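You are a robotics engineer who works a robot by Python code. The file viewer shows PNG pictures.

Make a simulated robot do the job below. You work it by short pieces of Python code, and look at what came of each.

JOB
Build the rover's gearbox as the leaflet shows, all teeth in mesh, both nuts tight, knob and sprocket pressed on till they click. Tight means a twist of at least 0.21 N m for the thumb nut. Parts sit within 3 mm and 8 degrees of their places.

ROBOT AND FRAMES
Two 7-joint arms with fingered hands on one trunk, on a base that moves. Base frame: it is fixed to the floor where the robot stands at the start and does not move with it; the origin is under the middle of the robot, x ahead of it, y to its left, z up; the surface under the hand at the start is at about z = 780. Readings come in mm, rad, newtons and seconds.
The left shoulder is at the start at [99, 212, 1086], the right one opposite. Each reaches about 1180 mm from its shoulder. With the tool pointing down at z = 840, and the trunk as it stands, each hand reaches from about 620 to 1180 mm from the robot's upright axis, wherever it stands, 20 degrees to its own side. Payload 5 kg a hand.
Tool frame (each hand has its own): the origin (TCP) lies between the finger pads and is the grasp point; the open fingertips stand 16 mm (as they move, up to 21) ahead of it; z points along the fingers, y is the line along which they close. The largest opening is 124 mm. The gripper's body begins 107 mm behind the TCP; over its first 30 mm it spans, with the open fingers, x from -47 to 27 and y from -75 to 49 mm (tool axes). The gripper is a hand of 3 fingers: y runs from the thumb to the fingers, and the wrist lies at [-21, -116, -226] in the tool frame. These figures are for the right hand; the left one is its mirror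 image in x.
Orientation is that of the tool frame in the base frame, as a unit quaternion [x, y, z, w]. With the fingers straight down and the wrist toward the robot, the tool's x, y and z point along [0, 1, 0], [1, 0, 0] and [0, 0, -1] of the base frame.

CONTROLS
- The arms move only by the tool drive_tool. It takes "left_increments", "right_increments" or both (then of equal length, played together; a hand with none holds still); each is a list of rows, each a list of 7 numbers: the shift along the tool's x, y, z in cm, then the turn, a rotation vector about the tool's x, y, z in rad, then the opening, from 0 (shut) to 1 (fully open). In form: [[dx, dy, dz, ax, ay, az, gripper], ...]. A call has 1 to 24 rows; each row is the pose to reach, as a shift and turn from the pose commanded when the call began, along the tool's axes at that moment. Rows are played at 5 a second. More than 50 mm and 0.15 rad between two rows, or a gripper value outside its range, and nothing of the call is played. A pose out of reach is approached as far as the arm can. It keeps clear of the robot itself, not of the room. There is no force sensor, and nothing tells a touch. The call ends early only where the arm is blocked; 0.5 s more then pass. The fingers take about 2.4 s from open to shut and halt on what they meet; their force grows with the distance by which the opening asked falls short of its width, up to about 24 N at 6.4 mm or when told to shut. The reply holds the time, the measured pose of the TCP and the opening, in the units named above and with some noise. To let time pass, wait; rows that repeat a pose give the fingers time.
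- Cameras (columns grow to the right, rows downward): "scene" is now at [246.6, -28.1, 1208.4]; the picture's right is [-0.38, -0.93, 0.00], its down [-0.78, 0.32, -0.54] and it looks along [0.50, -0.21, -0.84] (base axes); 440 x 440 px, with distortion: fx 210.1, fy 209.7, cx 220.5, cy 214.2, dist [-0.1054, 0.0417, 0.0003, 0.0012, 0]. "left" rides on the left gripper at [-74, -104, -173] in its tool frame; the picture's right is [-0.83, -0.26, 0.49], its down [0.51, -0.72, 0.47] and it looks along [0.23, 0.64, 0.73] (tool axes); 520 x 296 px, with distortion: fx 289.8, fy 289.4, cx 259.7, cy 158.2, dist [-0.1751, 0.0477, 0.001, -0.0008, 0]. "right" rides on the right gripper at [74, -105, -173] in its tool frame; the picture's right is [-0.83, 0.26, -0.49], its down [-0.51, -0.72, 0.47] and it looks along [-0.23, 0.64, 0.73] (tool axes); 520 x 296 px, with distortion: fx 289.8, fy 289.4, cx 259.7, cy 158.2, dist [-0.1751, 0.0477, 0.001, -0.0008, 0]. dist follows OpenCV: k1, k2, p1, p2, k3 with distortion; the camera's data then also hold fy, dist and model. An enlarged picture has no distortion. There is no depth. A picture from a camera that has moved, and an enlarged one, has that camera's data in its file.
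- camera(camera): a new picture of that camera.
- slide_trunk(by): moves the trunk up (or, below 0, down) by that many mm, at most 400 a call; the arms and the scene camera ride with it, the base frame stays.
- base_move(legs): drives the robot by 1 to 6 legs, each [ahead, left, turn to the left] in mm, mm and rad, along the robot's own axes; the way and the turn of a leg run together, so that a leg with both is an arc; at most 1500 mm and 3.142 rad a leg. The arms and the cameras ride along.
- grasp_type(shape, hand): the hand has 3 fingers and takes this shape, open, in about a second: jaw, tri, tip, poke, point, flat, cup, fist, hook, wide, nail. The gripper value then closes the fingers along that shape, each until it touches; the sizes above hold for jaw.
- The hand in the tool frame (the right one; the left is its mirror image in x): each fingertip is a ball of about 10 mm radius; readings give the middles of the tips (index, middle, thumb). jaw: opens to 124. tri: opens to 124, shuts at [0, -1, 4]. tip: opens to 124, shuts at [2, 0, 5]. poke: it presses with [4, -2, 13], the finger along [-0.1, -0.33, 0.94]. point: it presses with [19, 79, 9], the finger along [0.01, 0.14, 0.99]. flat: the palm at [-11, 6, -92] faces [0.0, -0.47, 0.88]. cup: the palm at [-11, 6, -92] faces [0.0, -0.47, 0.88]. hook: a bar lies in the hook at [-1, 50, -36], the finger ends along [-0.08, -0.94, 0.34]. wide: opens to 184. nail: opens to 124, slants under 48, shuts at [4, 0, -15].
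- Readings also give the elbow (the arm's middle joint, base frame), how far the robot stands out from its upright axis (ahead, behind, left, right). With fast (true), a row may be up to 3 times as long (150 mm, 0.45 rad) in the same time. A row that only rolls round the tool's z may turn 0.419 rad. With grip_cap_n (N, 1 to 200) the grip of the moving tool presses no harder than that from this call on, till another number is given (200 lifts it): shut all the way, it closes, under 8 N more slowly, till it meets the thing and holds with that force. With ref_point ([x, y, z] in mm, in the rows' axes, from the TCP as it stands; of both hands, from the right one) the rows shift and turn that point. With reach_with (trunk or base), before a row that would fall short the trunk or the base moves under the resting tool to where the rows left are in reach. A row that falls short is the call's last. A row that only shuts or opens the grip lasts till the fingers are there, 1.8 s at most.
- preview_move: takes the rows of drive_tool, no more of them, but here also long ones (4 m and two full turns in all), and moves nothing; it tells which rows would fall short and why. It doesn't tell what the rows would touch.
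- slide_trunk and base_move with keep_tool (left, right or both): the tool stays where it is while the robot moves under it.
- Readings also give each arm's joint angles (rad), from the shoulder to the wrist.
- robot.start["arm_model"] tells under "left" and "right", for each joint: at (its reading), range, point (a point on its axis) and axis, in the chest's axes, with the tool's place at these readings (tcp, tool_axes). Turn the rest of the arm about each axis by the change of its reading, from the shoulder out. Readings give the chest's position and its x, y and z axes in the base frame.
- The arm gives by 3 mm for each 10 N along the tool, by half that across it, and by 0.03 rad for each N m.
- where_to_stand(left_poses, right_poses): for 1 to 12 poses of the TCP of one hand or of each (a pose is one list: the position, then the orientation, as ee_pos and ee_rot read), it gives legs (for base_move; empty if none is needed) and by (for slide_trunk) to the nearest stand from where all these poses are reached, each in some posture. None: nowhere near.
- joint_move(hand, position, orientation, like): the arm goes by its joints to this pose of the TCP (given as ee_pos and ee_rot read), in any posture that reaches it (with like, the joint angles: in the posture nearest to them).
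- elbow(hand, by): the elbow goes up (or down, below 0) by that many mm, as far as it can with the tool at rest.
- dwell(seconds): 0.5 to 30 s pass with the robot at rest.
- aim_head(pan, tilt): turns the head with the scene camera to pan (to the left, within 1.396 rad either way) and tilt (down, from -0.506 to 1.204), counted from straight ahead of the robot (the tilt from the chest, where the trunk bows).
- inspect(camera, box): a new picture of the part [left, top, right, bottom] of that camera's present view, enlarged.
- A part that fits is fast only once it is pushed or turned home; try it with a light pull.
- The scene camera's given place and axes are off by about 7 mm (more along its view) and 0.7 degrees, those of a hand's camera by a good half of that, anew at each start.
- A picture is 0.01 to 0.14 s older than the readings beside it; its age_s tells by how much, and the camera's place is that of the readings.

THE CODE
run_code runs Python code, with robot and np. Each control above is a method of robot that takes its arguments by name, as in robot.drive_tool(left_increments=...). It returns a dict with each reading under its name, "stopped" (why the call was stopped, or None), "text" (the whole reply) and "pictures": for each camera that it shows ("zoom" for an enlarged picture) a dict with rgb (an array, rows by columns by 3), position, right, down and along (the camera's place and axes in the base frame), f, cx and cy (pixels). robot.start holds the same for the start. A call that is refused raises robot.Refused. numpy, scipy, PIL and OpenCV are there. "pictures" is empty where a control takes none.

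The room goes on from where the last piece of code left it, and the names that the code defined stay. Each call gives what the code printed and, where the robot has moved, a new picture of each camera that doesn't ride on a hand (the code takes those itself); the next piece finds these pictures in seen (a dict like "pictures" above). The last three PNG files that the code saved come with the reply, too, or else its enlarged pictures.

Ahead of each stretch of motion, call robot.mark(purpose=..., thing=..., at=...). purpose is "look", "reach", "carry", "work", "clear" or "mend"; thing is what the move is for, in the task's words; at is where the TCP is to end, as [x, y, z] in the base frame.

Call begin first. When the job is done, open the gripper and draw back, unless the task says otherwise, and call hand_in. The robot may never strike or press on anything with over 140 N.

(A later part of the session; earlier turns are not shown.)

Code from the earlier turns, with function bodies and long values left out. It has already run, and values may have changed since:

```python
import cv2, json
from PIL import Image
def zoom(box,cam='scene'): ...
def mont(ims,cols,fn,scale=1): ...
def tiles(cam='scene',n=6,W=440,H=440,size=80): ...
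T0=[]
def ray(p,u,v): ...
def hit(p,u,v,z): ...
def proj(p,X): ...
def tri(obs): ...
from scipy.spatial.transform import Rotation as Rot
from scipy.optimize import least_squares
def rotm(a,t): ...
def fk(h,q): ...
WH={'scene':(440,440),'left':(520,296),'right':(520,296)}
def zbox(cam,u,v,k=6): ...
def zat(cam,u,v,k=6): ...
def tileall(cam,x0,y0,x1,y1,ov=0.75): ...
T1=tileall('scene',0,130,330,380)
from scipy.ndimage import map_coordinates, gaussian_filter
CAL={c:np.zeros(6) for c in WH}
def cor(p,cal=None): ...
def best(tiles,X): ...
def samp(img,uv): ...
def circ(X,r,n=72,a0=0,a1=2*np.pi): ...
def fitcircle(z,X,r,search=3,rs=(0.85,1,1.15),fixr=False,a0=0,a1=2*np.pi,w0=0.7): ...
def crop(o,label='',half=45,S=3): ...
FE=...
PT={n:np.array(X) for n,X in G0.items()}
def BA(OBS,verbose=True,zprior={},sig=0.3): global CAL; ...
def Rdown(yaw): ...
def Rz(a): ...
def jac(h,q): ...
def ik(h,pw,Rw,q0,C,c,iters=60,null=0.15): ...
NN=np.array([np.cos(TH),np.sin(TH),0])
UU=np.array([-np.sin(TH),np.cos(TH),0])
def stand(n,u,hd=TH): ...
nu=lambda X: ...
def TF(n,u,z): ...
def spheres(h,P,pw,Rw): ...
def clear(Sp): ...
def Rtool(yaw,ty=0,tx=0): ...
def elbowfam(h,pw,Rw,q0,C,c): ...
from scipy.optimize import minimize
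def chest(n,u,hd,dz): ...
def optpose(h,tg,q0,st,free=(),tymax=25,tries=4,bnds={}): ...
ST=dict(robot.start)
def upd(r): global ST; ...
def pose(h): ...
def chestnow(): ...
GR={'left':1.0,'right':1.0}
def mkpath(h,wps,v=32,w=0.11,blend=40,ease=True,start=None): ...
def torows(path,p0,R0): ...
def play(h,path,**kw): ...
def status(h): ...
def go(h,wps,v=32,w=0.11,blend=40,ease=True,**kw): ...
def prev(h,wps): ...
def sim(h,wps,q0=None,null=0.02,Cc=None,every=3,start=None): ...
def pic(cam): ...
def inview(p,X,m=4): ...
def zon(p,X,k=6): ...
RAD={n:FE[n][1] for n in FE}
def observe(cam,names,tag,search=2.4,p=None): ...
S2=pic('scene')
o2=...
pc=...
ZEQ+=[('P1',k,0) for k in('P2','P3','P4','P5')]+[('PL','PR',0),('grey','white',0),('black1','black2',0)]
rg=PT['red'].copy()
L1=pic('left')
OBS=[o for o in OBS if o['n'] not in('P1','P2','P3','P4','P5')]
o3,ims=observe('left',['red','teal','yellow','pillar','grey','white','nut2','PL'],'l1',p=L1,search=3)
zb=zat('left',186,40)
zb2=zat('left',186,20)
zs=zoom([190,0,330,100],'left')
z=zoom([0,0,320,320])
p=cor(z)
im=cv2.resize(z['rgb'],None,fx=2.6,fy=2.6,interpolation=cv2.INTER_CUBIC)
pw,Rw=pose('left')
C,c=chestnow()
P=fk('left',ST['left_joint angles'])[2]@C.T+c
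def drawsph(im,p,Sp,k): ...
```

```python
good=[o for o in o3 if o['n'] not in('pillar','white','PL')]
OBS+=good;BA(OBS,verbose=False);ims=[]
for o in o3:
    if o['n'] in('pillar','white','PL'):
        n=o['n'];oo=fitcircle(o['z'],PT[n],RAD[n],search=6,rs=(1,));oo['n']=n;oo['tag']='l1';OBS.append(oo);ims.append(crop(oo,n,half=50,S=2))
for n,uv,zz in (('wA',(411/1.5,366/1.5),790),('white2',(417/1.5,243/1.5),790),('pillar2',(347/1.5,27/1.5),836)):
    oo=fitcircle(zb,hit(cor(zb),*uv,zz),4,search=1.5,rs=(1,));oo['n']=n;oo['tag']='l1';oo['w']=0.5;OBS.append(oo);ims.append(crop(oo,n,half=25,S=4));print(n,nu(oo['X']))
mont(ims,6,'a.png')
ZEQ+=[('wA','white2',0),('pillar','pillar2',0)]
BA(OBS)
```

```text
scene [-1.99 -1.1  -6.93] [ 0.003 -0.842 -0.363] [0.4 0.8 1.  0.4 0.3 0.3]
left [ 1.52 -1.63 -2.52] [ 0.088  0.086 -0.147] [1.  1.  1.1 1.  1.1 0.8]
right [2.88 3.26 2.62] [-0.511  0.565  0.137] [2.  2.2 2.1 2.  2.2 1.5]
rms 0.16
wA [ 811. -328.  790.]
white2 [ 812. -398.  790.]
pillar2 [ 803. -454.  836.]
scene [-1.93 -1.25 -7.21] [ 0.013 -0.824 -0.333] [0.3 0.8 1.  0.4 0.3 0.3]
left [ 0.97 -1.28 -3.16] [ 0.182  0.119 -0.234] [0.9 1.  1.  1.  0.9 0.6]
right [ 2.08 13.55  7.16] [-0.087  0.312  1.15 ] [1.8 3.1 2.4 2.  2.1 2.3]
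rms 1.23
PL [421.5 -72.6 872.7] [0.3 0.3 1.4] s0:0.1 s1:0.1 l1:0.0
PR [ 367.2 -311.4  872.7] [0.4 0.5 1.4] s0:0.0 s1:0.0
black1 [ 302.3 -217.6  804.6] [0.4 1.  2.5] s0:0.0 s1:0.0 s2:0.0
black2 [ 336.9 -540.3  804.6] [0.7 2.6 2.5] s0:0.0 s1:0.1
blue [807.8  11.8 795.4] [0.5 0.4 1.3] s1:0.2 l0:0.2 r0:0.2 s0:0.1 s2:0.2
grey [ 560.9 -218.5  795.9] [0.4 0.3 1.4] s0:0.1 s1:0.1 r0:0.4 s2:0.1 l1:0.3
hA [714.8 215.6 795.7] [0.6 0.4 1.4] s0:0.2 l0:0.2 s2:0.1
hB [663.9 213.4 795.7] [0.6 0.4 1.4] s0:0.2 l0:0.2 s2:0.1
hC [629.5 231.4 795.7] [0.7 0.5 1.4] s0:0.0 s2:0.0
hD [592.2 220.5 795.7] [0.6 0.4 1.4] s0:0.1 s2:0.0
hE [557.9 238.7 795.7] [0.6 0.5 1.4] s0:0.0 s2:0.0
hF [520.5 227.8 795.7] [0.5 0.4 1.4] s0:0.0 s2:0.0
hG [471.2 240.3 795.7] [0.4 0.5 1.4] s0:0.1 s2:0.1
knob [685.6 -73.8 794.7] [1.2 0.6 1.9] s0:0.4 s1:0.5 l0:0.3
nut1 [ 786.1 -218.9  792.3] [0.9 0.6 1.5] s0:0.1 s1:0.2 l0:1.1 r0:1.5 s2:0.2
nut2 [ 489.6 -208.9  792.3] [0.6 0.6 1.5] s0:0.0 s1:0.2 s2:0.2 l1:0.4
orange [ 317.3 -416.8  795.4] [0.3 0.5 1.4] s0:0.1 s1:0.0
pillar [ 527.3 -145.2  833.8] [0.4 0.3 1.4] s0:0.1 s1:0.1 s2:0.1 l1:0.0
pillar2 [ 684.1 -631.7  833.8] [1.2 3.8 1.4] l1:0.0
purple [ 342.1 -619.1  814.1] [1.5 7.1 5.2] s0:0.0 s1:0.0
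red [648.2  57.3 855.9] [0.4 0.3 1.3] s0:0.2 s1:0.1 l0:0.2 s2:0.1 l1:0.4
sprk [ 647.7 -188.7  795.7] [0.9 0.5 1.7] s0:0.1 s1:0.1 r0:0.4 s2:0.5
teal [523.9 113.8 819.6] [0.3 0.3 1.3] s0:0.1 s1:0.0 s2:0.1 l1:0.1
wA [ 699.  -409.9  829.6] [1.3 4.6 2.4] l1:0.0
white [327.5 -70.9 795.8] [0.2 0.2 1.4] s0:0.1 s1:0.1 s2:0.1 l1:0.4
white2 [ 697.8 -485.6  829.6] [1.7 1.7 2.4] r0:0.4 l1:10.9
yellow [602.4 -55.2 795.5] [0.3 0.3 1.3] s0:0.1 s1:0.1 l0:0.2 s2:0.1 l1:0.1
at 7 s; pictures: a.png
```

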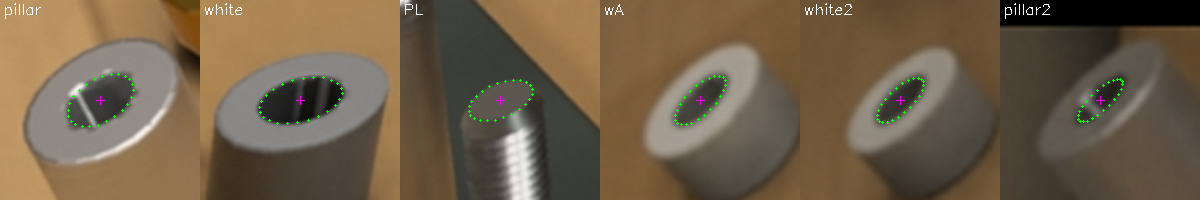

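```python
for o in OBS:
    if o['n']=='white2': o['n']='wA' if o['tag']=='r0' else 'wB'
    if o['n']=='white': o['n']='grey2'
PT['grey2']=PT.pop('white');RAD['grey2']=4;RAD.update(wA=4,wB=4,pillar2=4)
PT['wA']=TF(811,-328,788);PT['wB']=TF(812,-398,788);del PT['white2']
ZEQ=[e for e in ZEQ if 'white' not in e and 'white2' not in e]+[('wA','wB',0),('grey','grey2',0)]
BA(OBS)
zt=zon(L1,PT['teal']-[0,0,25],3);zr=zon(L1,PT['red']-[0,0,50],3);zy=zon(L1,PT['yellow']-[0,0,8],4)
mont([zt['rgb'],zr['rgb'],zy['rgb']],2,'a.png',1.5)
```

```text
scene [-1.88 -1.01 -6.77] [ 0.006 -0.832 -0.339] [0.3 0.8 1.  0.4 0.3 0.3]
left [ 0.99 -1.51 -2.49] [ 0.109  0.169 -0.196] [0.9 0.9 1.  1.  0.8 0.5]
right [3.28 4.34 3.35] [-0.513  0.513  0.261] [2.  2.3 2.  2.  2.2 1.2]
rms 0.16
PL [421.6 -72.6 872. ] [0.3 0.3 1.3] s0:0.1 s1:0.1 l1:0.0
PR [ 367.3 -311.5  872.1] [0.4 0.5 1.3] s0:0.0 s1:0.0
black1 [ 302.3 -217.7  803.9] [0.4 1.  2.5] s0:0.0 s1:0.0 s2:0.0
black2 [ 337.  -540.4  803.9] [0.7 2.6 2.5] s0:0.1 s1:0.1
blue [807.2  11.9 795.2] [0.5 0.4 1.3] s1:0.1 l0:0.2 r0:0.1 s0:0.1 s2:0.1
grey [ 561.1 -218.7  794.9] [0.4 0.3 1.3] s0:0.1 s1:0.1 r0:0.1 s2:0.1 l1:0.1
grey2 [327.6 -71.  794.9] [0.2 0.2 1.3] s0:0.1 s1:0.1 s2:0.1 l1:0.3
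hA [714.6 215.6 795.2] [0.6 0.4 1.3] s0:0.2 l0:0.2 s2:0.1
hB [663.8 213.4 795.2] [0.6 0.4 1.3] s0:0.2 l0:0.2 s2:0.1
hC [629.4 231.4 795.2] [0.6 0.5 1.4] s0:0.0 s2:0.0
hD [592.1 220.6 795.2] [0.6 0.4 1.4] s0:0.1 s2:0.1
hE [557.8 238.7 795.2] [0.5 0.5 1.4] s0:0.0 s2:0.0
hF [520.4 227.8 795.2] [0.5 0.4 1.4] s0:0.0 s2:0.0
hG [471.1 240.3 795.2] [0.4 0.5 1.4] s0:0.1 s2:0.1
knob [685.4 -73.7 794.3] [1.2 0.6 1.9] s0:0.4 s1:0.5 l0:0.3
nut1 [ 787.1 -219.1  791.4] [0.8 0.6 1.5] s0:0.3 s1:0.3 l0:0.5 r0:0.2 s2:0.2
nut2 [ 489.8 -209.   791.4] [0.6 0.6 1.5] s0:0.0 s1:0.1 s2:0.1 l1:0.2
orange [ 317.3 -416.6  795.2] [0.3 0.5 1.3] s0:0.0 s1:0.0
pillar [ 527.4 -145.2  833.2] [0.4 0.3 1.3] s0:0.1 s1:0.1 s2:0.1 l1:0.1
pillar2 [ 683.5 -628.5  833.2] [1.1 3.6 1.3] l1:0.0
purple [ 342.2 -619.1  813.5] [1.5 7.1 5.2] s0:0.1 s1:0.1
red [648.1  57.3 855.5] [0.3 0.3 1.3] s0:0.2 s1:0.1 l0:0.1 s2:0.1 l1:0.2
sprk [ 648.7 -188.9  794.4] [0.9 0.5 1.7] s0:0.3 s1:0.1 r0:0.2 s2:0.2
teal [523.9 113.8 819.1] [0.3 0.3 1.3] s0:0.1 s1:0.1 s2:0.1 l1:0.2
wA [ 719.8 -506.1  786.9] [1.  1.6 1.9] r0:0.1 l1:0.3
wB [ 704.3 -575.1  786.9] [1.1 3.1 1.9] l1:0.0
yellow [602.3 -55.1 795.2] [0.3 0.3 1.3] s0:0.1 s1:0.0 l0:0.2 s2:0.1 l1:0.0
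at 7 s; pictures: a.png
```

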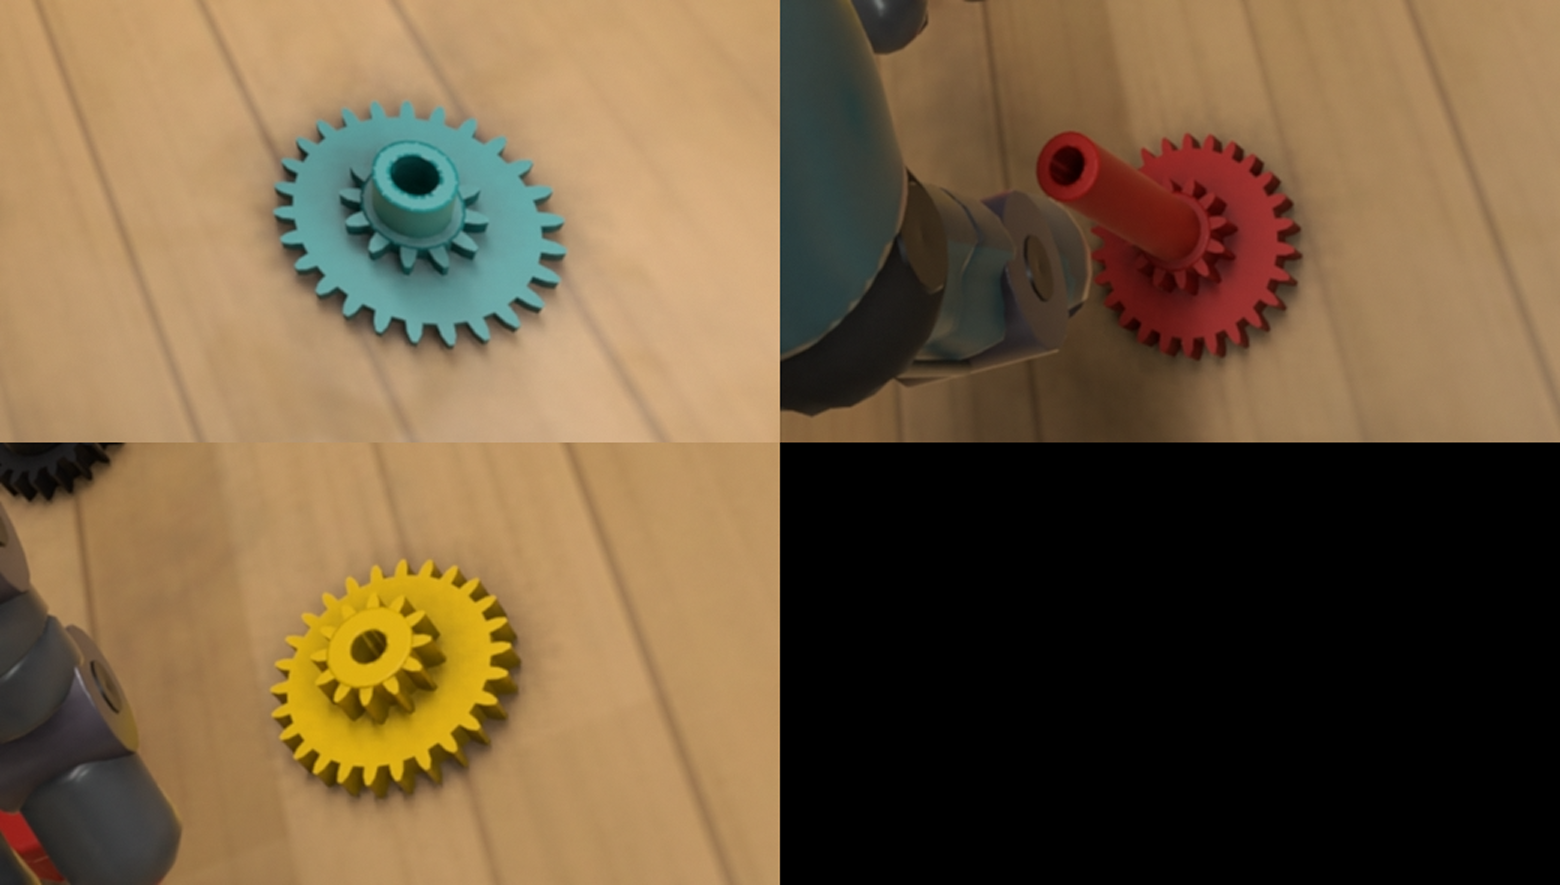

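```python
def rect(z,X,half=40,ppm=6,ax=None):
    # top view at height X[2]; picture up = NN, left = UU
    g=(np.arange(int(2*half*ppm))+0.5)/ppm-half;a,b=np.meshgrid(g,g)
    P=np.array(X)+(-a[...,None])*UU+(-b[...,None])*NN
    uv=proj(cor(z),P.reshape(-1,3)).reshape(len(g),len(g),2).astype(np.float32)
    return cv2.remap(z['rgb'],uv[...,0],uv[...,1],cv2.INTER_CUBIC)
def side(z,X,hw=35,z0=770,z1=870,ppm=6):
    # vertical plane through X facing the camera, with height ticks
    p=cor(z);d=np.array(X)-p['position'];d[2]=0;d/=np.linalg.norm(d);r=np.array([d[1],-d[0],0])
    gx=(np.arange(int(2*hw*ppm))+.5)/ppm-hw;gz=z1-(np.arange(int((z1-z0)*ppm))+.5)/ppm;a,b=np.meshgrid(gx,gz)
    P=np.r_[X[:2],0]+a[...,None]*r+b[...,None]*[0,0,1]
    uv=proj(p,P.reshape(-1,3)).reshape(*a.shape,2).astype(np.float32);im=cv2.remap(z['rgb'],uv[...,0],uv[...,1],cv2.INTER_CUBIC)
    for zz in range(int(np.ceil(z0/5)*5),int(z1),5):
        y=int((z1-zz)*ppm);cv2.line(im,(0,y),(14 if zz%10==0 else 7,y),(255,255,255),1)
        if zz%10==0: cv2.putText(im,str(zz),(16,y+4),cv2.FONT_HERSHEY_SIMPLEX,0.4,(255,255,255),1)
    return im
def rings(z,L,S=2):
    im=cv2.resize(z['rgb'],None,fx=S,fy=S,interpolation=cv2.INTER_CUBIC);p=cor(z)
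    for X,r,*c in L:
        for a,b in (proj(p,circ(X,r,60))+0.5)*S-0.5: cv2.circle(im,(int(round(a)),int(round(b))),1,c[0] if c else (0,255,0),-1)
    return im
ims=[rect(zt,np.r_[PT['teal'][:2],784]),rect(zy,np.r_[PT['yellow'][:2],784]),rect(zy,PT['yellow'])]
for im in ims:
    for r in (14,28,30): cv2.circle(im,(240,240),r*6,(255,0,0),1)
mont(ims,3,'a.png')
ims=[]
for n in('pillar','grey','grey2'):
    z=zon(L1,PT[n]-[0,0,20 if n=='pillar' else 8],4);ims.append(rings(z,[(PT[n],8 if n!='pillar' else 9),(np.r_[PT[n][:2],777.5],8 if n!='pillar' else 9)],2))
mont(ims,2,'b.png')
```

```text
at 7 s; pictures: a.png
```

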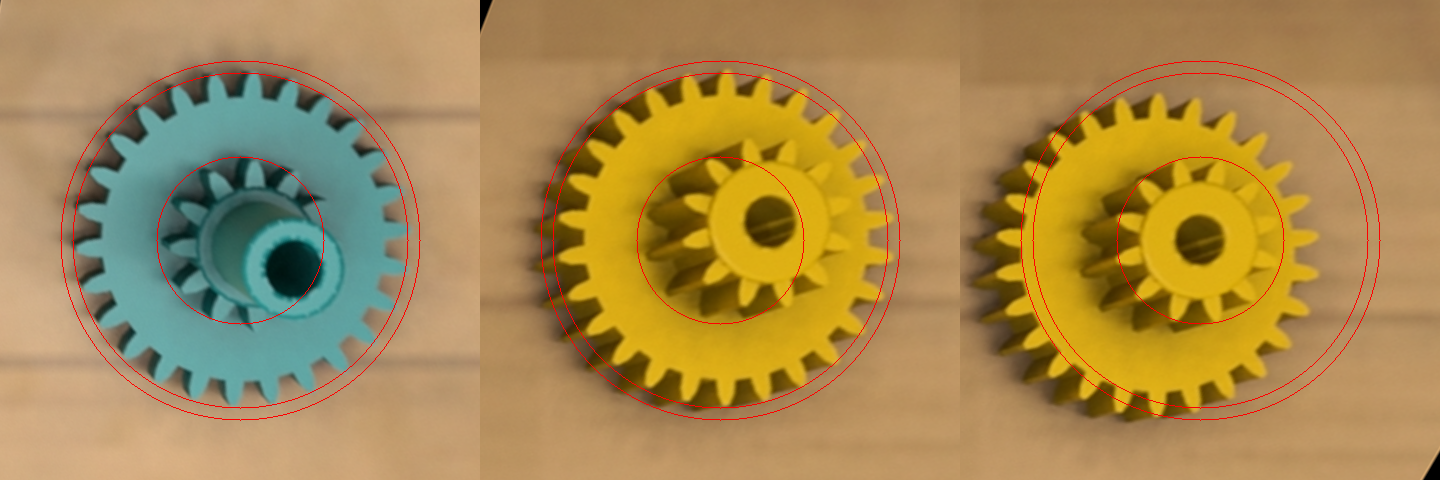

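View /workdir/runs/start0/b.png

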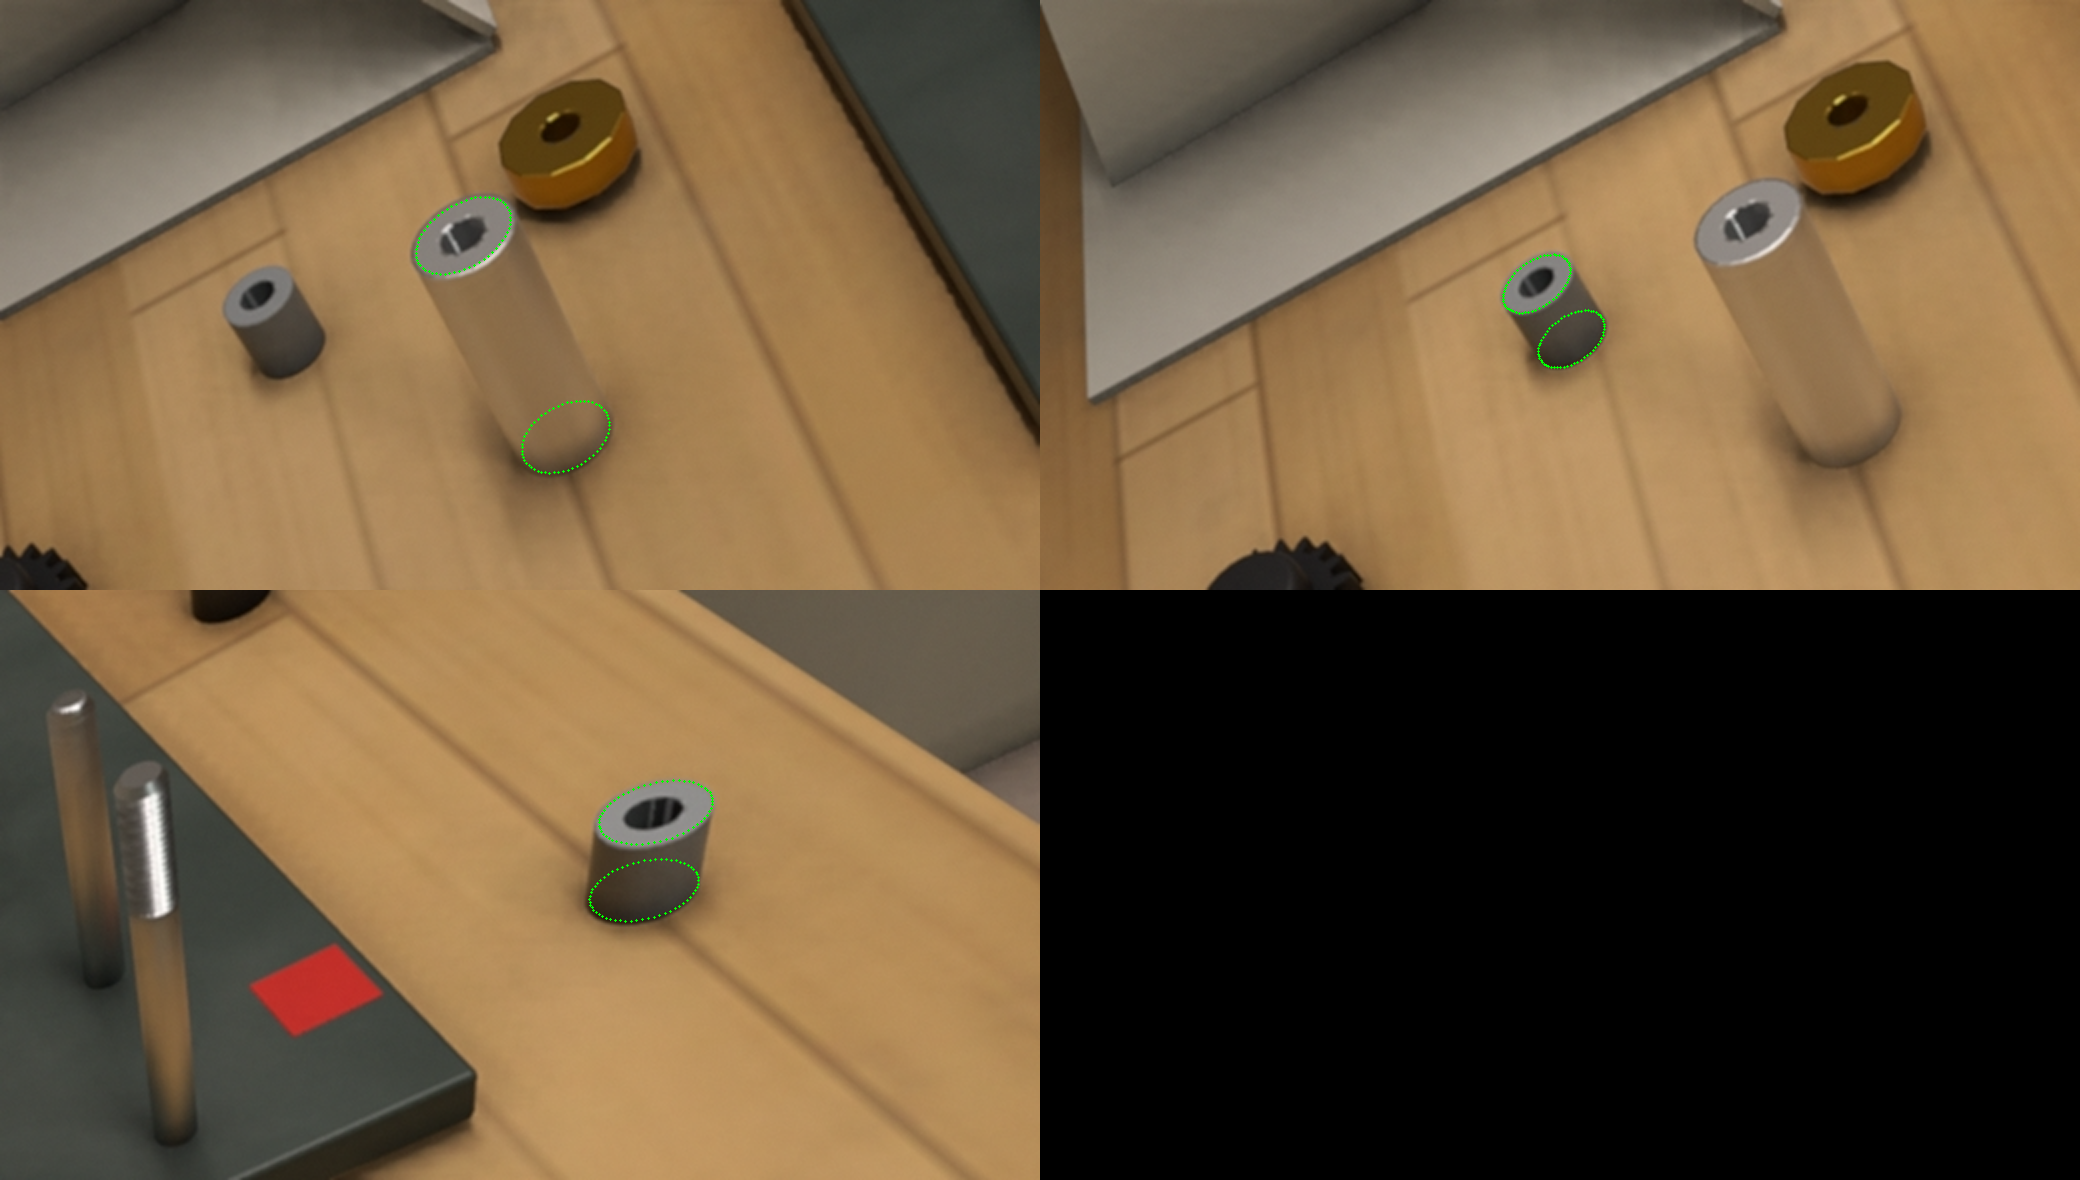

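```python
ZT=777.3
def tcp_for(X,R,off): return np.array(X,float)-R@np.array(off,float)
Rg=Rtool(-80);tg=tcp_for(np.r_[PT['red'][:2],843],Rg,[3.5,1.7,4.7])
robot.mark(purpose='reach',thing='red gear',at=tg.tolist())
r=go('left',[(tg+[0,0,25],Rg),(tg,Rg,0.26)],v=20,blend=20)
print(tg,ST['left_fingertips'])
L2=pic('left');S=pic('scene')
o4,ims=observe('left',['red','teal','yellow','pillar','grey','nut2'],'l2',p=L2,search=2)
mont(ims,6,'a.png')
z1=zon(L2,PT['red']-[0,0,25],2.5);z2=zon(S,PT['red']-[0,0,10],5)
mont([z1['rgb'],z2['rgb']],2,'b.png',1.5)
p,R=pose('left');print(R.T@(PT['red']-p))
```

```text
left p [644.3  58.9 848.1] nu [615.2 200.2] yaw -79.6 tilt [-0.01 -0.34] open 31.6 q [ 1.637  0.71  -0.869  1.957  1.607 -1.445 -0.531] E [312. 585. 902.] {'leaf': (280, 18), 'leaf2': (77, 6), 'wall': (195, 9), 'side': (825, 18)}
[644.63816362  59.20178886 847.7       ] [[-8.8, 26.1, 4.4], [14.5, 26.7, 4.5], [0.0, -26.8, 3.1]]
[ 3.8124898   1.36376355 -7.43109431]
at 9 s; pictures: scene, a.png, b.png
```

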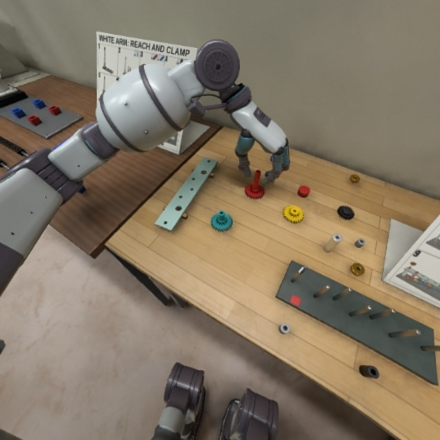

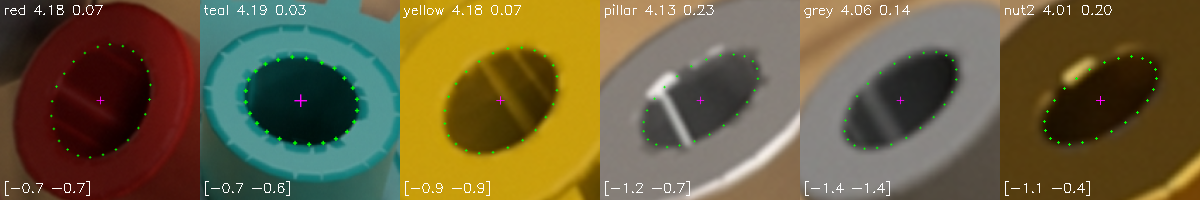

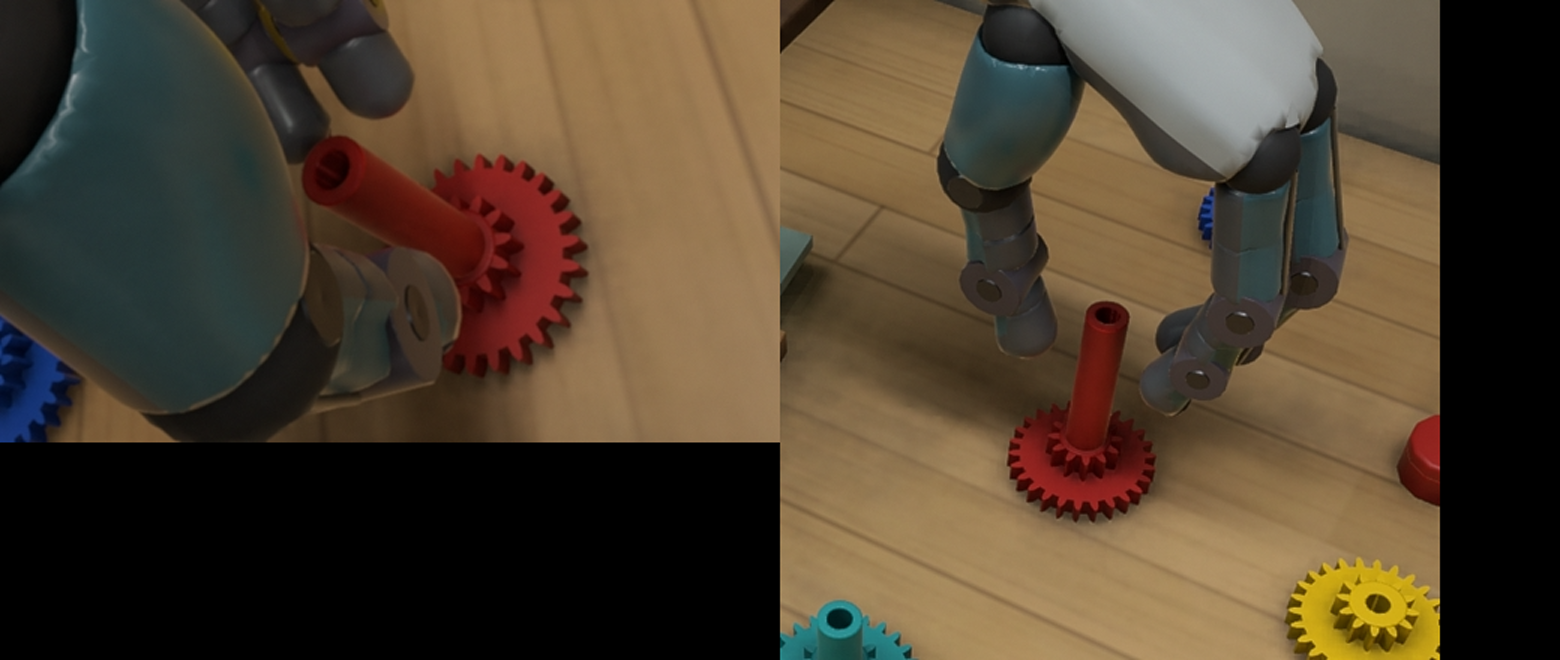

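```python
OBS+=o4;BA(OBS,verbose=False);print([(o['n'],o['tag'],round(o['e'],2)) for o in OBS if o['tag'] in('l1','l2')])
def grip(h,g,cap=None,n=1):
    kw={} if cap is None else dict(grip_cap_n=cap)
    r=upd(robot.drive_tool(**{h+'_increments':[[0,0,0,0,0,0,float(g)]]*n},**kw));GR[h]=g
    print(h,'open',ST[h+'_opening'],ST[h+'_fingertips'],ST[h+'_ee_pos'],'t',ST['time_s']);return r
grip('left',0,cap=12)
L3=pic('left');S=pic('scene')
z1=zon(L3,PT['red']-[0,0,25],2.5);z2=zon(S,PT['red']-[0,0,30],6)
L=[(PT['red'],4),(np.r_[PT['red'][:2],785.3],27.8)]
mont([rings(z1,L,1.5),rings(z2,L,1.5)],2,'b.png')
```

```text
scene [-1.91 -1.02 -6.79] [ 0.005 -0.807 -0.314] [0.3 0.8 1.  0.4 0.3 0.3]
left [-0.11  0.13 -1.98] [ 0.307  0.342 -0.327] [0.8 0.9 1.  0.9 0.8 0.5]
right [3.1  3.91 2.44] [-0.607  0.595  0.277] [2.  2.2 1.9 2.1 2.2 1.2]
rms 0.26
[('red', 'l1', np.float64(0.62)), ('teal', 'l1', np.float64(0.36)), ('yellow', 'l1', np.float64(0.47)), ('grey', 'l1', np.float64(0.44)), ('nut2', 'l1', np.float64(0.42)), ('pillar', 'l1', np.float64(0.5)), ('grey2', 'l1', np.float64(0.26)), ('PL', 'l1', np.float64(0.12)), ('wA', 'l1', np.float64(0.24)), ('wB', 'l1', np.float64(0.0)), ('pillar2', 'l1', np.float64(0.0)), ('red', 'l2', np.float64(0.27)), ('teal', 'l2', np.float64(0.35)), ('yellow', 'l2', np.float64(0.46)), ('pillar', 'l2', np.float64(0.46)), ('grey', 'l2', np.float64(0.67)), ('nut2', 'l2', np.float64(0.44))]
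left open 6.1 [[-8.2, 12.8, 4.9], [15.9, 8.4, 4.7], [0.4, -17.5, 3.8]] [644.3, 58.9, 848.4] t 10.1
at 10 s; pictures: scene, b.png
```

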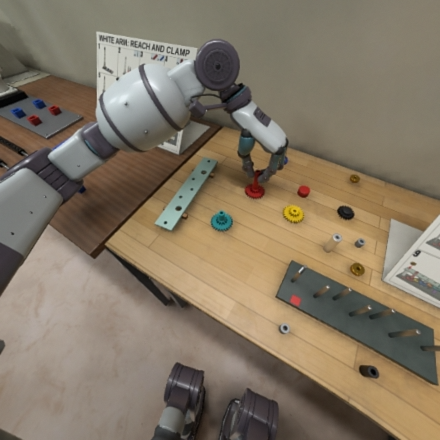

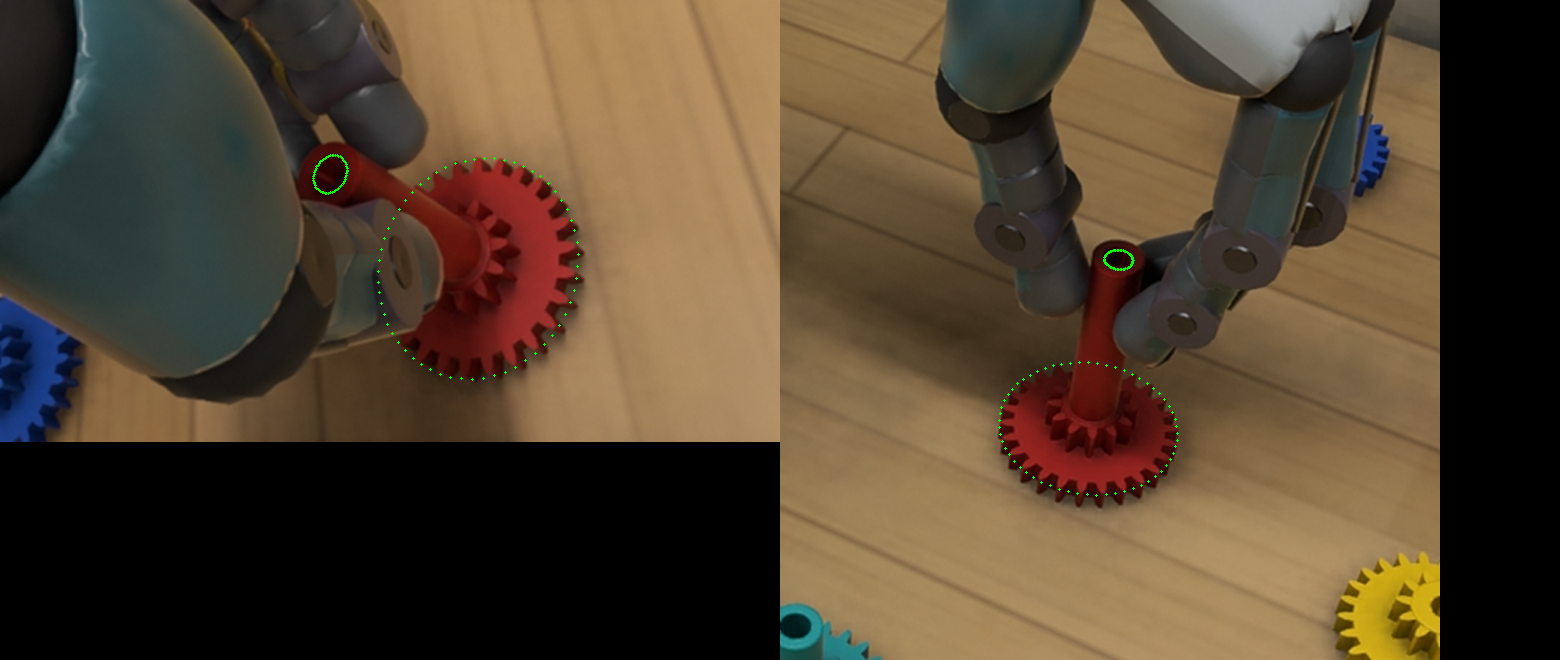

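```python
VD={}  # per-view pose corrections
def cor(p,cal=None):
    if p.get('fixed'): return p
    c=CAL[p['cam']]+VD.get(p.get('tag'),np.zeros(6))
    R=np.stack([p['right'],p['down'],p['along']],1).astype(float)
    U,_,Vt=np.linalg.svd(R);R=U@Vt
    q=dict(p); q['position']=np.array(p['position'])+R@c[:3]; R=R@Rot.from_rotvec(c[3:]).as_matrix()
    q['right'],q['down'],q['along']=R.T; q['fixed']=True
    return q
from scipy.sparse import lil_matrix
def BA(OBS,verbose=True,sig=0.15):
    names=sorted(set(o['n'] for o in OBS)); cams=list(WH); tags=sorted(set(o['tag'] for o in OBS))
    idx={n:i for i,n in enumerate(names)}
    for o in OBS:
        if o['n'] not in PT: PT[o['n']]=np.array(o['X'])
    sc=np.array([1,1,1,500,500,500.]);nv=len(tags);k0=18+6*nv
    x0=np.concatenate([CAL[c]*sc for c in cams]+[VD.get(t,np.zeros(6))*sc for t in tags]+[PT[n] for n in names])
    Rs=[];Ps=[];xy=[]
    for o in OBS:
        p=o['z'];R=np.stack([p['right'],p['down'],p['along']],1).astype(float);U,_,Vt=np.linalg.svd(R);Rs.append(U@Vt);Ps.append(p['position'])
        d=np.array([(o['u']-p['cx'])/p['f'],(o['v']-p['cy'])/p['f'],1]); xy.append(d/np.linalg.norm(d))
    Rs=np.array(Rs);Ps=np.array(Ps,float);xy=np.array(xy);ci=np.array([cams.index(o['z']['cam']) for o in OBS]);pi=np.array([idx[o['n']] for o in OBS]);w=np.array([o.get('w',1) for o in OBS]);ti=np.array([tags.index(o['tag']) for o in OBS])
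    sv=np.array([[.3,.3,.3,.3,.3,.3] if t[0]=='s' else [.4,.4,.4,.7,.7,.7] for t in tags])
    sg=np.array([[4,4,6,4,4,4],[2.5,2.5,3.5,2.5,2.5,2.5],[2.5,2.5,3.5,2.5,2.5,2.5]])
    E=[(idx[a],idx[b],d) for a,b,d in ZEQ if a in idx and b in idx]
    def err(x):
        C=x[:18].reshape(3,6)[ci]+x[18:k0].reshape(-1,6)[ti];X=x[k0:].reshape(-1,3)
        Y=np.einsum('nji,nj->ni',Rs,X[pi]-Ps)-C[:,:3]
        d=Rot.from_rotvec(C[:,3:]/500).apply(xy)
        return Y-d*(Y*d).sum(1)[:,None]
    def res(x):
        X=x[k0:].reshape(-1,3)
        return np.concatenate([(err(x)*w[:,None]).ravel()/sig,(x[:18].reshape(3,6)/sg).ravel(),(x[18:k0].reshape(-1,6)/sv).ravel(),(X[:,2]-x0[k0+2::3])/30,[(X[a,2]-X[b,2]-d)/0.15 for a,b,d in E]])
    f=least_squares(res,x0,loss='soft_l1',f_scale=2.0,max_nfev=30)
    for i,c in enumerate(cams): CAL[c]=f.x[6*i:6*i+6]/sc
    for i,t in enumerate(tags): VD[t]=f.x[18+6*i:24+6*i]/sc
    sd=np.sqrt(np.diag(np.linalg.inv(f.jac.T@f.jac)));e=np.linalg.norm(err(f.x),axis=1)
    for n in names: PT[n]=f.x[k0+3*idx[n]:k0+3+3*idx[n]]
    for o,ee in zip(OBS,e): o['e']=ee;o['z']['tag']=o['tag']
    for i,c in enumerate(cams): print(c,CAL[c][:3].round(2),np.degrees(CAL[c][3:]).round(3),sd[6*i:6*i+6].round(1))
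    print('rms',np.sqrt((e**2).mean()).round(2),'worst',[(o['n'],o['tag'],round(float(o['e']),2)) for o in sorted(OBS,key=lambda o:-o['e']*o.get('w',1))[:4]])
    if verbose:
        for t in tags: print(t,(VD[t]*sc).round(2))
        for n in names: print(n,PT[n].round(1),sd[k0+3*idx[n]:k0+3+3*idx[n]].round(1),' '.join('%s:%.1f'%(o['tag'],o['e']) for o in OBS if o['n']==n))
def limg(z,s=0.9):
    return np.log(gaussian_filter(z['rgb'].astype(np.float32),(s,s,0))+20)
def rsamp(img,uv):
    n=len(uv);m=-n%256;u=np.r_[uv,np.zeros((m,2))].astype(np.float32).reshape(-1,256,2)
    return cv2.remap(img,u[...,0].copy(),u[...,1].copy(),cv2.INTER_LINEAR,borderMode=cv2.BORDER_REPLICATE).reshape(-1,3)[:n]
def escore(img,p,A,B,cap=0.5):
    d=np.linalg.norm(rsamp(img,proj(p,A))-rsamp(img,proj(p,B)),axis=1);return np.tanh(d/cap).mean()
GEARS={'big':(28,[(24.2,1.62),(25.2,1.5),(26.2,1.2),(27.2,0.8)],23.6,27.8),'pin':(12,[(10.3,1.35),(11.3,1.3),(12.3,0.95),(13,0.6)],9.5,13.5)}
def gearmodel(kind,e=0.22):
    N,prof,rr,rt=GEARS[kind];A=[];B=[]
    for k in range(N):
        R=Rz(2*np.pi*k/N)
        for r,w in prof:
            for s in(1,-1): A.append(R@[r,s*(w-e),0]);B.append(R@[r,s*(w+e),0])
        A.append(R@[rt-e,0,0]);B.append(R@[rt+e,0,0])
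        if kind=='big':
            R=Rz(2*np.pi*(k+.5)/N)
            for y in(-.5,.5): A.append(R@[rr-e,y,0]);B.append(R@[rr+e,y,0])
    return np.array(A),np.array(B),N
def fitgear(z,X,kind='big',search=2.0,ph=None):
    p=cor(z);img=limg(z);A,B,N=gearmodel(kind);A2,B2,_=gearmodel(kind,0.5);X=np.array(X,float);per=2*np.pi/N;rt=GEARS[kind][3]
    def sc(x,A=A,B=B):
        R=Rz(x[2]/rt);o=X+[x[0],x[1],0];return -escore(img,p,A@R.T+o,B@R.T+o)
    g=np.arange(-search,search+.01,0.67) if search>0 else [0]
    phs=np.arange(0,per,per/10) if ph is None else [ph]
    c=sorted([(sc([a,b,t*rt],A2,B2),a,b,t*rt) for a in g for b in g for t in phs])[:3]
    fs=[minimize(sc,k[1:],method='Nelder-Mead',options=dict(xatol=0.01,fatol=1e-5,initial_simplex=np.array(k[1:])+np.r_[np.zeros((1,3)),np.eye(3)*0.3])) for k in c]
    f=min(fs,key=lambda f:f.fun);x=f.x;Xo=X+[x[0],x[1],0];u,v=proj(p,Xo)[0]
    return dict(z=z,u=u,v=v,X=Xo,ph=(x[2]/rt)%per,score=-f.fun,ring=proj(p,((A+B)/2)@Rz(x[2]/rt).T+Xo),r=rt,rms=-f.fun)
def show(o,S=2):
    im=cv2.resize(o['z']['rgb'],None,fx=S,fy=S,interpolation=cv2.INTER_CUBIC)
    for a,b in (o['ring']+.5)*S-.5: cv2.circle(im,(int(round(a)),int(round(b))),1,(0,255,0),-1)
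    return im
BA(OBS)
ims=[]
for z,X,k in ((zt,np.r_[PT['teal'][:2],785.3],'big'),(zy,np.r_[PT['yellow'][:2],785.3],'big'),(zy,PT['yellow'],'pin'),(z1,np.r_[PT['red'][:2],785.3],'big'),(z2,np.r_[PT['red'][:2],785.3],'big')):
    if z is zt or z is zy: z['tag']='l1'
    o=fitgear(z,X,k);print((o['X']-X).round(2),np.degrees(o['ph']).round(2),round(o['score'],2));ims.append(crop(o,half=100,S=2))
mont(ims,3,'a.png')
```

```text
scene [-1.87 -0.55 -6.24] [ 0.006 -0.824 -0.334] [0.4 1.2 1.6 0.4 0.5 0.6]
left [ 1.06 -1.47 -2.23] [ 0.07   0.236 -0.216] [1.1 1.1 1.5 0.8 0.7 0.7]
right [2.54 5.05 3.75] [-0.521  0.414  0.309] [1.9 2.1 2.  1.9 1.9 1.1]
rms 0.12 worst [('knob', 's1', 0.54), ('red', 's0', 0.16), ('red', 'l1', 0.16), ('knob', 'l0', 0.37)]
l0 [ 0.2   0.16  0.62 -0.3   0.24  0.38]
l1 [-0.05 -0.51 -0.29  0.39  0.2   0.01]
l2 [-0.12  0.25 -0.25 -0.03 -0.29 -0.55]
r0 [ 0.06  0.09  0.04 -0.27  0.23  0.19]
s0 [ 0.02 -0.05  0.05  0.02 -0.05 -0.01]
s1 [-0.   -0.01  0.01 -0.03 -0.07  0.04]
s2 [-0.03  0.05 -0.07  0.02  0.09 -0.05]
PL [421.  -72.6 872.4] [0.4 0.4 2.1] s0:0.0 s1:0.0 l1:0.0
PR [ 366.8 -310.7  872.4] [0.6 0.7 2.1] s0:0.0 s1:0.0
black1 [ 302.1 -217.2  804.4] [0.6 0.8 2.4] s0:0.0 s1:0.1 s2:0.0
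black2 [ 336.6 -539.   804.4] [1.  1.9 2.4] s0:0.0 s1:0.0
blue [805.9  11.7 795.4] [0.9 0.8 2.1] s1:0.0 l0:0.1 r0:0.0 s0:0.1 s2:0.1
grey [ 560.2 -218.2  795.5] [0.7 0.6 2.1] s0:0.0 s1:0.0 r0:0.0 s2:0.1 l1:0.0 l2:0.0
grey2 [327.2 -70.8 795.4] [0.4 0.4 2.1] s0:0.1 s1:0.0 s2:0.0 l1:0.1
hA [713.6 215.  795.4] [0.7 0.7 2.1] s0:0.1 l0:0.1 s2:0.0
hB [663.  212.8 795.4] [0.7 0.7 2.1] s0:0.1 l0:0.1 s2:0.1
hC [628.6 230.8 795.4] [0.7 0.7 2.1] s0:0.0 s2:0.0
hD [591.4 220.  795.4] [0.6 0.6 2.1] s0:0.1 s2:0.1
hE [557.1 238.1 795.4] [0.6 0.6 2.1] s0:0.0 s2:0.0
hF [519.9 227.3 795.4] [0.5 0.6 2.1] s0:0.0 s2:0.0
hG [470.6 239.7 795.4] [0.5 0.6 2.1] s0:0.1 s2:0.1
knob [684.5 -73.6 794.4] [0.9 0.7 2.2] s0:0.3 s1:0.5 l0:0.4
nut1 [ 785.7 -218.7  791.6] [1.  0.9 2.2] s0:0.2 s1:0.2 l0:0.2 r0:0.1 s2:0.0
nut2 [ 489.2 -208.6  791.7] [0.6 0.6 2.2] s0:0.1 s1:0.1 s2:0.0 l1:0.3 l2:0.2
orange [ 317.  -415.7  795.4] [0.8 1.  2.1] s0:0.0 s1:0.0
pillar [ 526.6 -144.9  833.4] [0.6 0.5 2.1] s0:0.1 s1:0.1 s2:0.1 l1:0.0 l2:0.1
pillar2 [ 682.1 -626.4  833.4] [1.3 2.4 2.1] l1:0.0
purple [ 341.9 -618.1  813.5] [1.3 4.6 3.6] s0:0.0 s1:0.0
red [647.4  57.1 855.4] [0.5 0.6 2.1] s0:0.2 s1:0.1 l0:0.1 s2:0.1 l1:0.2 l2:0.0
sprk [ 647.6 -188.5  794.8] [0.8 0.7 2.2] s0:0.3 s1:0.1 r0:0.2 s2:0.2
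teal [523.2 113.5 819.2] [0.4 0.5 2.1] s0:0.1 s1:0.0 s2:0.1 l1:0.1 l2:0.0
wA [ 718.2 -504.8  787.1] [1.2 1.4 2.3] r0:0.0 l1:0.1
wB [ 702.9 -573.7  787.1] [1.3 2.  2.3] l1:0.0
yellow [601.5 -55.1 795.4] [0.6 0.5 2.1] s0:0.0 s1:0.0 l0:0.0 s2:0.1 l1:0.0 l2:0.1
[ 0.11 -0.27  0.  ] 1.47 0.32
[0.03 0.04 0.  ] 1.02 0.34
[-0.07  0.59  0.  ] 0.86 0.47
[ 0.15 -0.3   0.  ] 1.04 0.25
[ 0.59 -0.07  0.  ] 2.48 0.25
at 10 s; pictures: a.png
```

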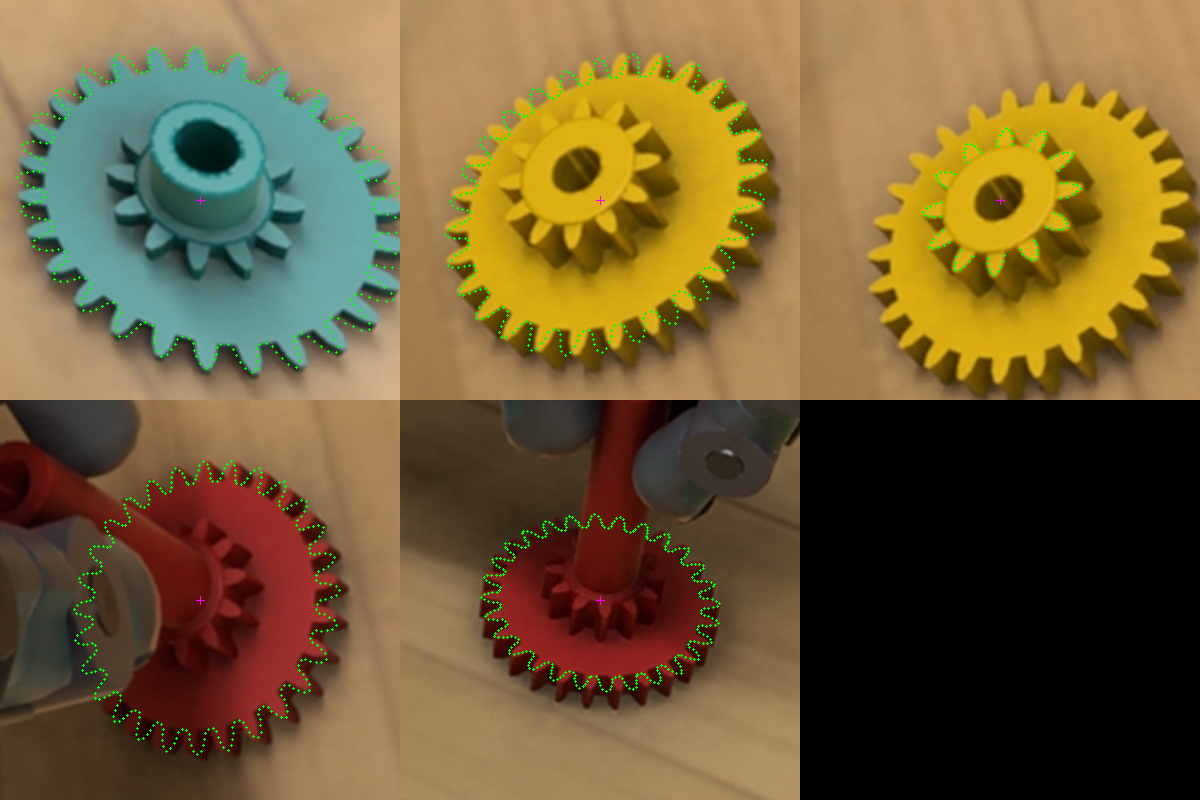

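```python
def spec(z,X,r):
    I=rsamp(limg(z),proj(cor(z),circ(X,r,720)));F=np.abs(np.fft.rfft(I-I.mean(0),axis=0)).sum(1);k=np.argsort(-F[8:45])[:3]+8;return k,F[k].round()
print(spec(zt,np.r_[PT['teal'][:2],785.3],25.5),spec(zy,np.r_[PT['yellow'][:2],785.3],25.5),spec(zy,PT['yellow'],11.5),spec(z2,np.r_[PT['red'][:2],785.3],25.5))
GEARS['big']=(26,[(24.2,1.62),(25.2,1.5),(26.2,1.2),(27.2,0.8)],23.5,27.8)
ims=[]
for z,X,k in ((zt,np.r_[PT['teal'][:2],785.3],'big'),(zy,np.r_[PT['yellow'][:2],785.3],'big'),(zy,PT['yellow'],'pin'),(z1,np.r_[PT['red'][:2],785.3],'big'),(z2,np.r_[PT['red'][:2],785.3],'big')):
    o=fitgear(z,X,k);print((o['X']-X).round(2),np.degrees(o['ph']).round(2),round(o['score'],2));ims.append(crop(o,half=100 if k=='big' else 50,S=2 if k=='big' else 4))
mont(ims,3,'a.png',1.3)
```

```text
(array([26, 25, 28]), array([306., 221.,  43.], dtype=float32)) (array([26, 25, 27]), array([292., 231.,  76.], dtype=float32)) (array([12, 13, 10]), array([282., 171.,  84.], dtype=float32)) (array([25, 26, 22]), array([270., 158.,  53.], dtype=float32))
[ 0.09 -0.18  0.  ] 11.35 0.61
[ 0.02 -0.2   0.  ] 0.89 0.62
[-0.07  0.59  0.  ] 0.86 0.47
[ 0.49 -0.57  0.  ] 7.23 0.41
[ 0.82 -0.03  0.  ] 7.49 0.41
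at 10 s; pictures: a.png
```

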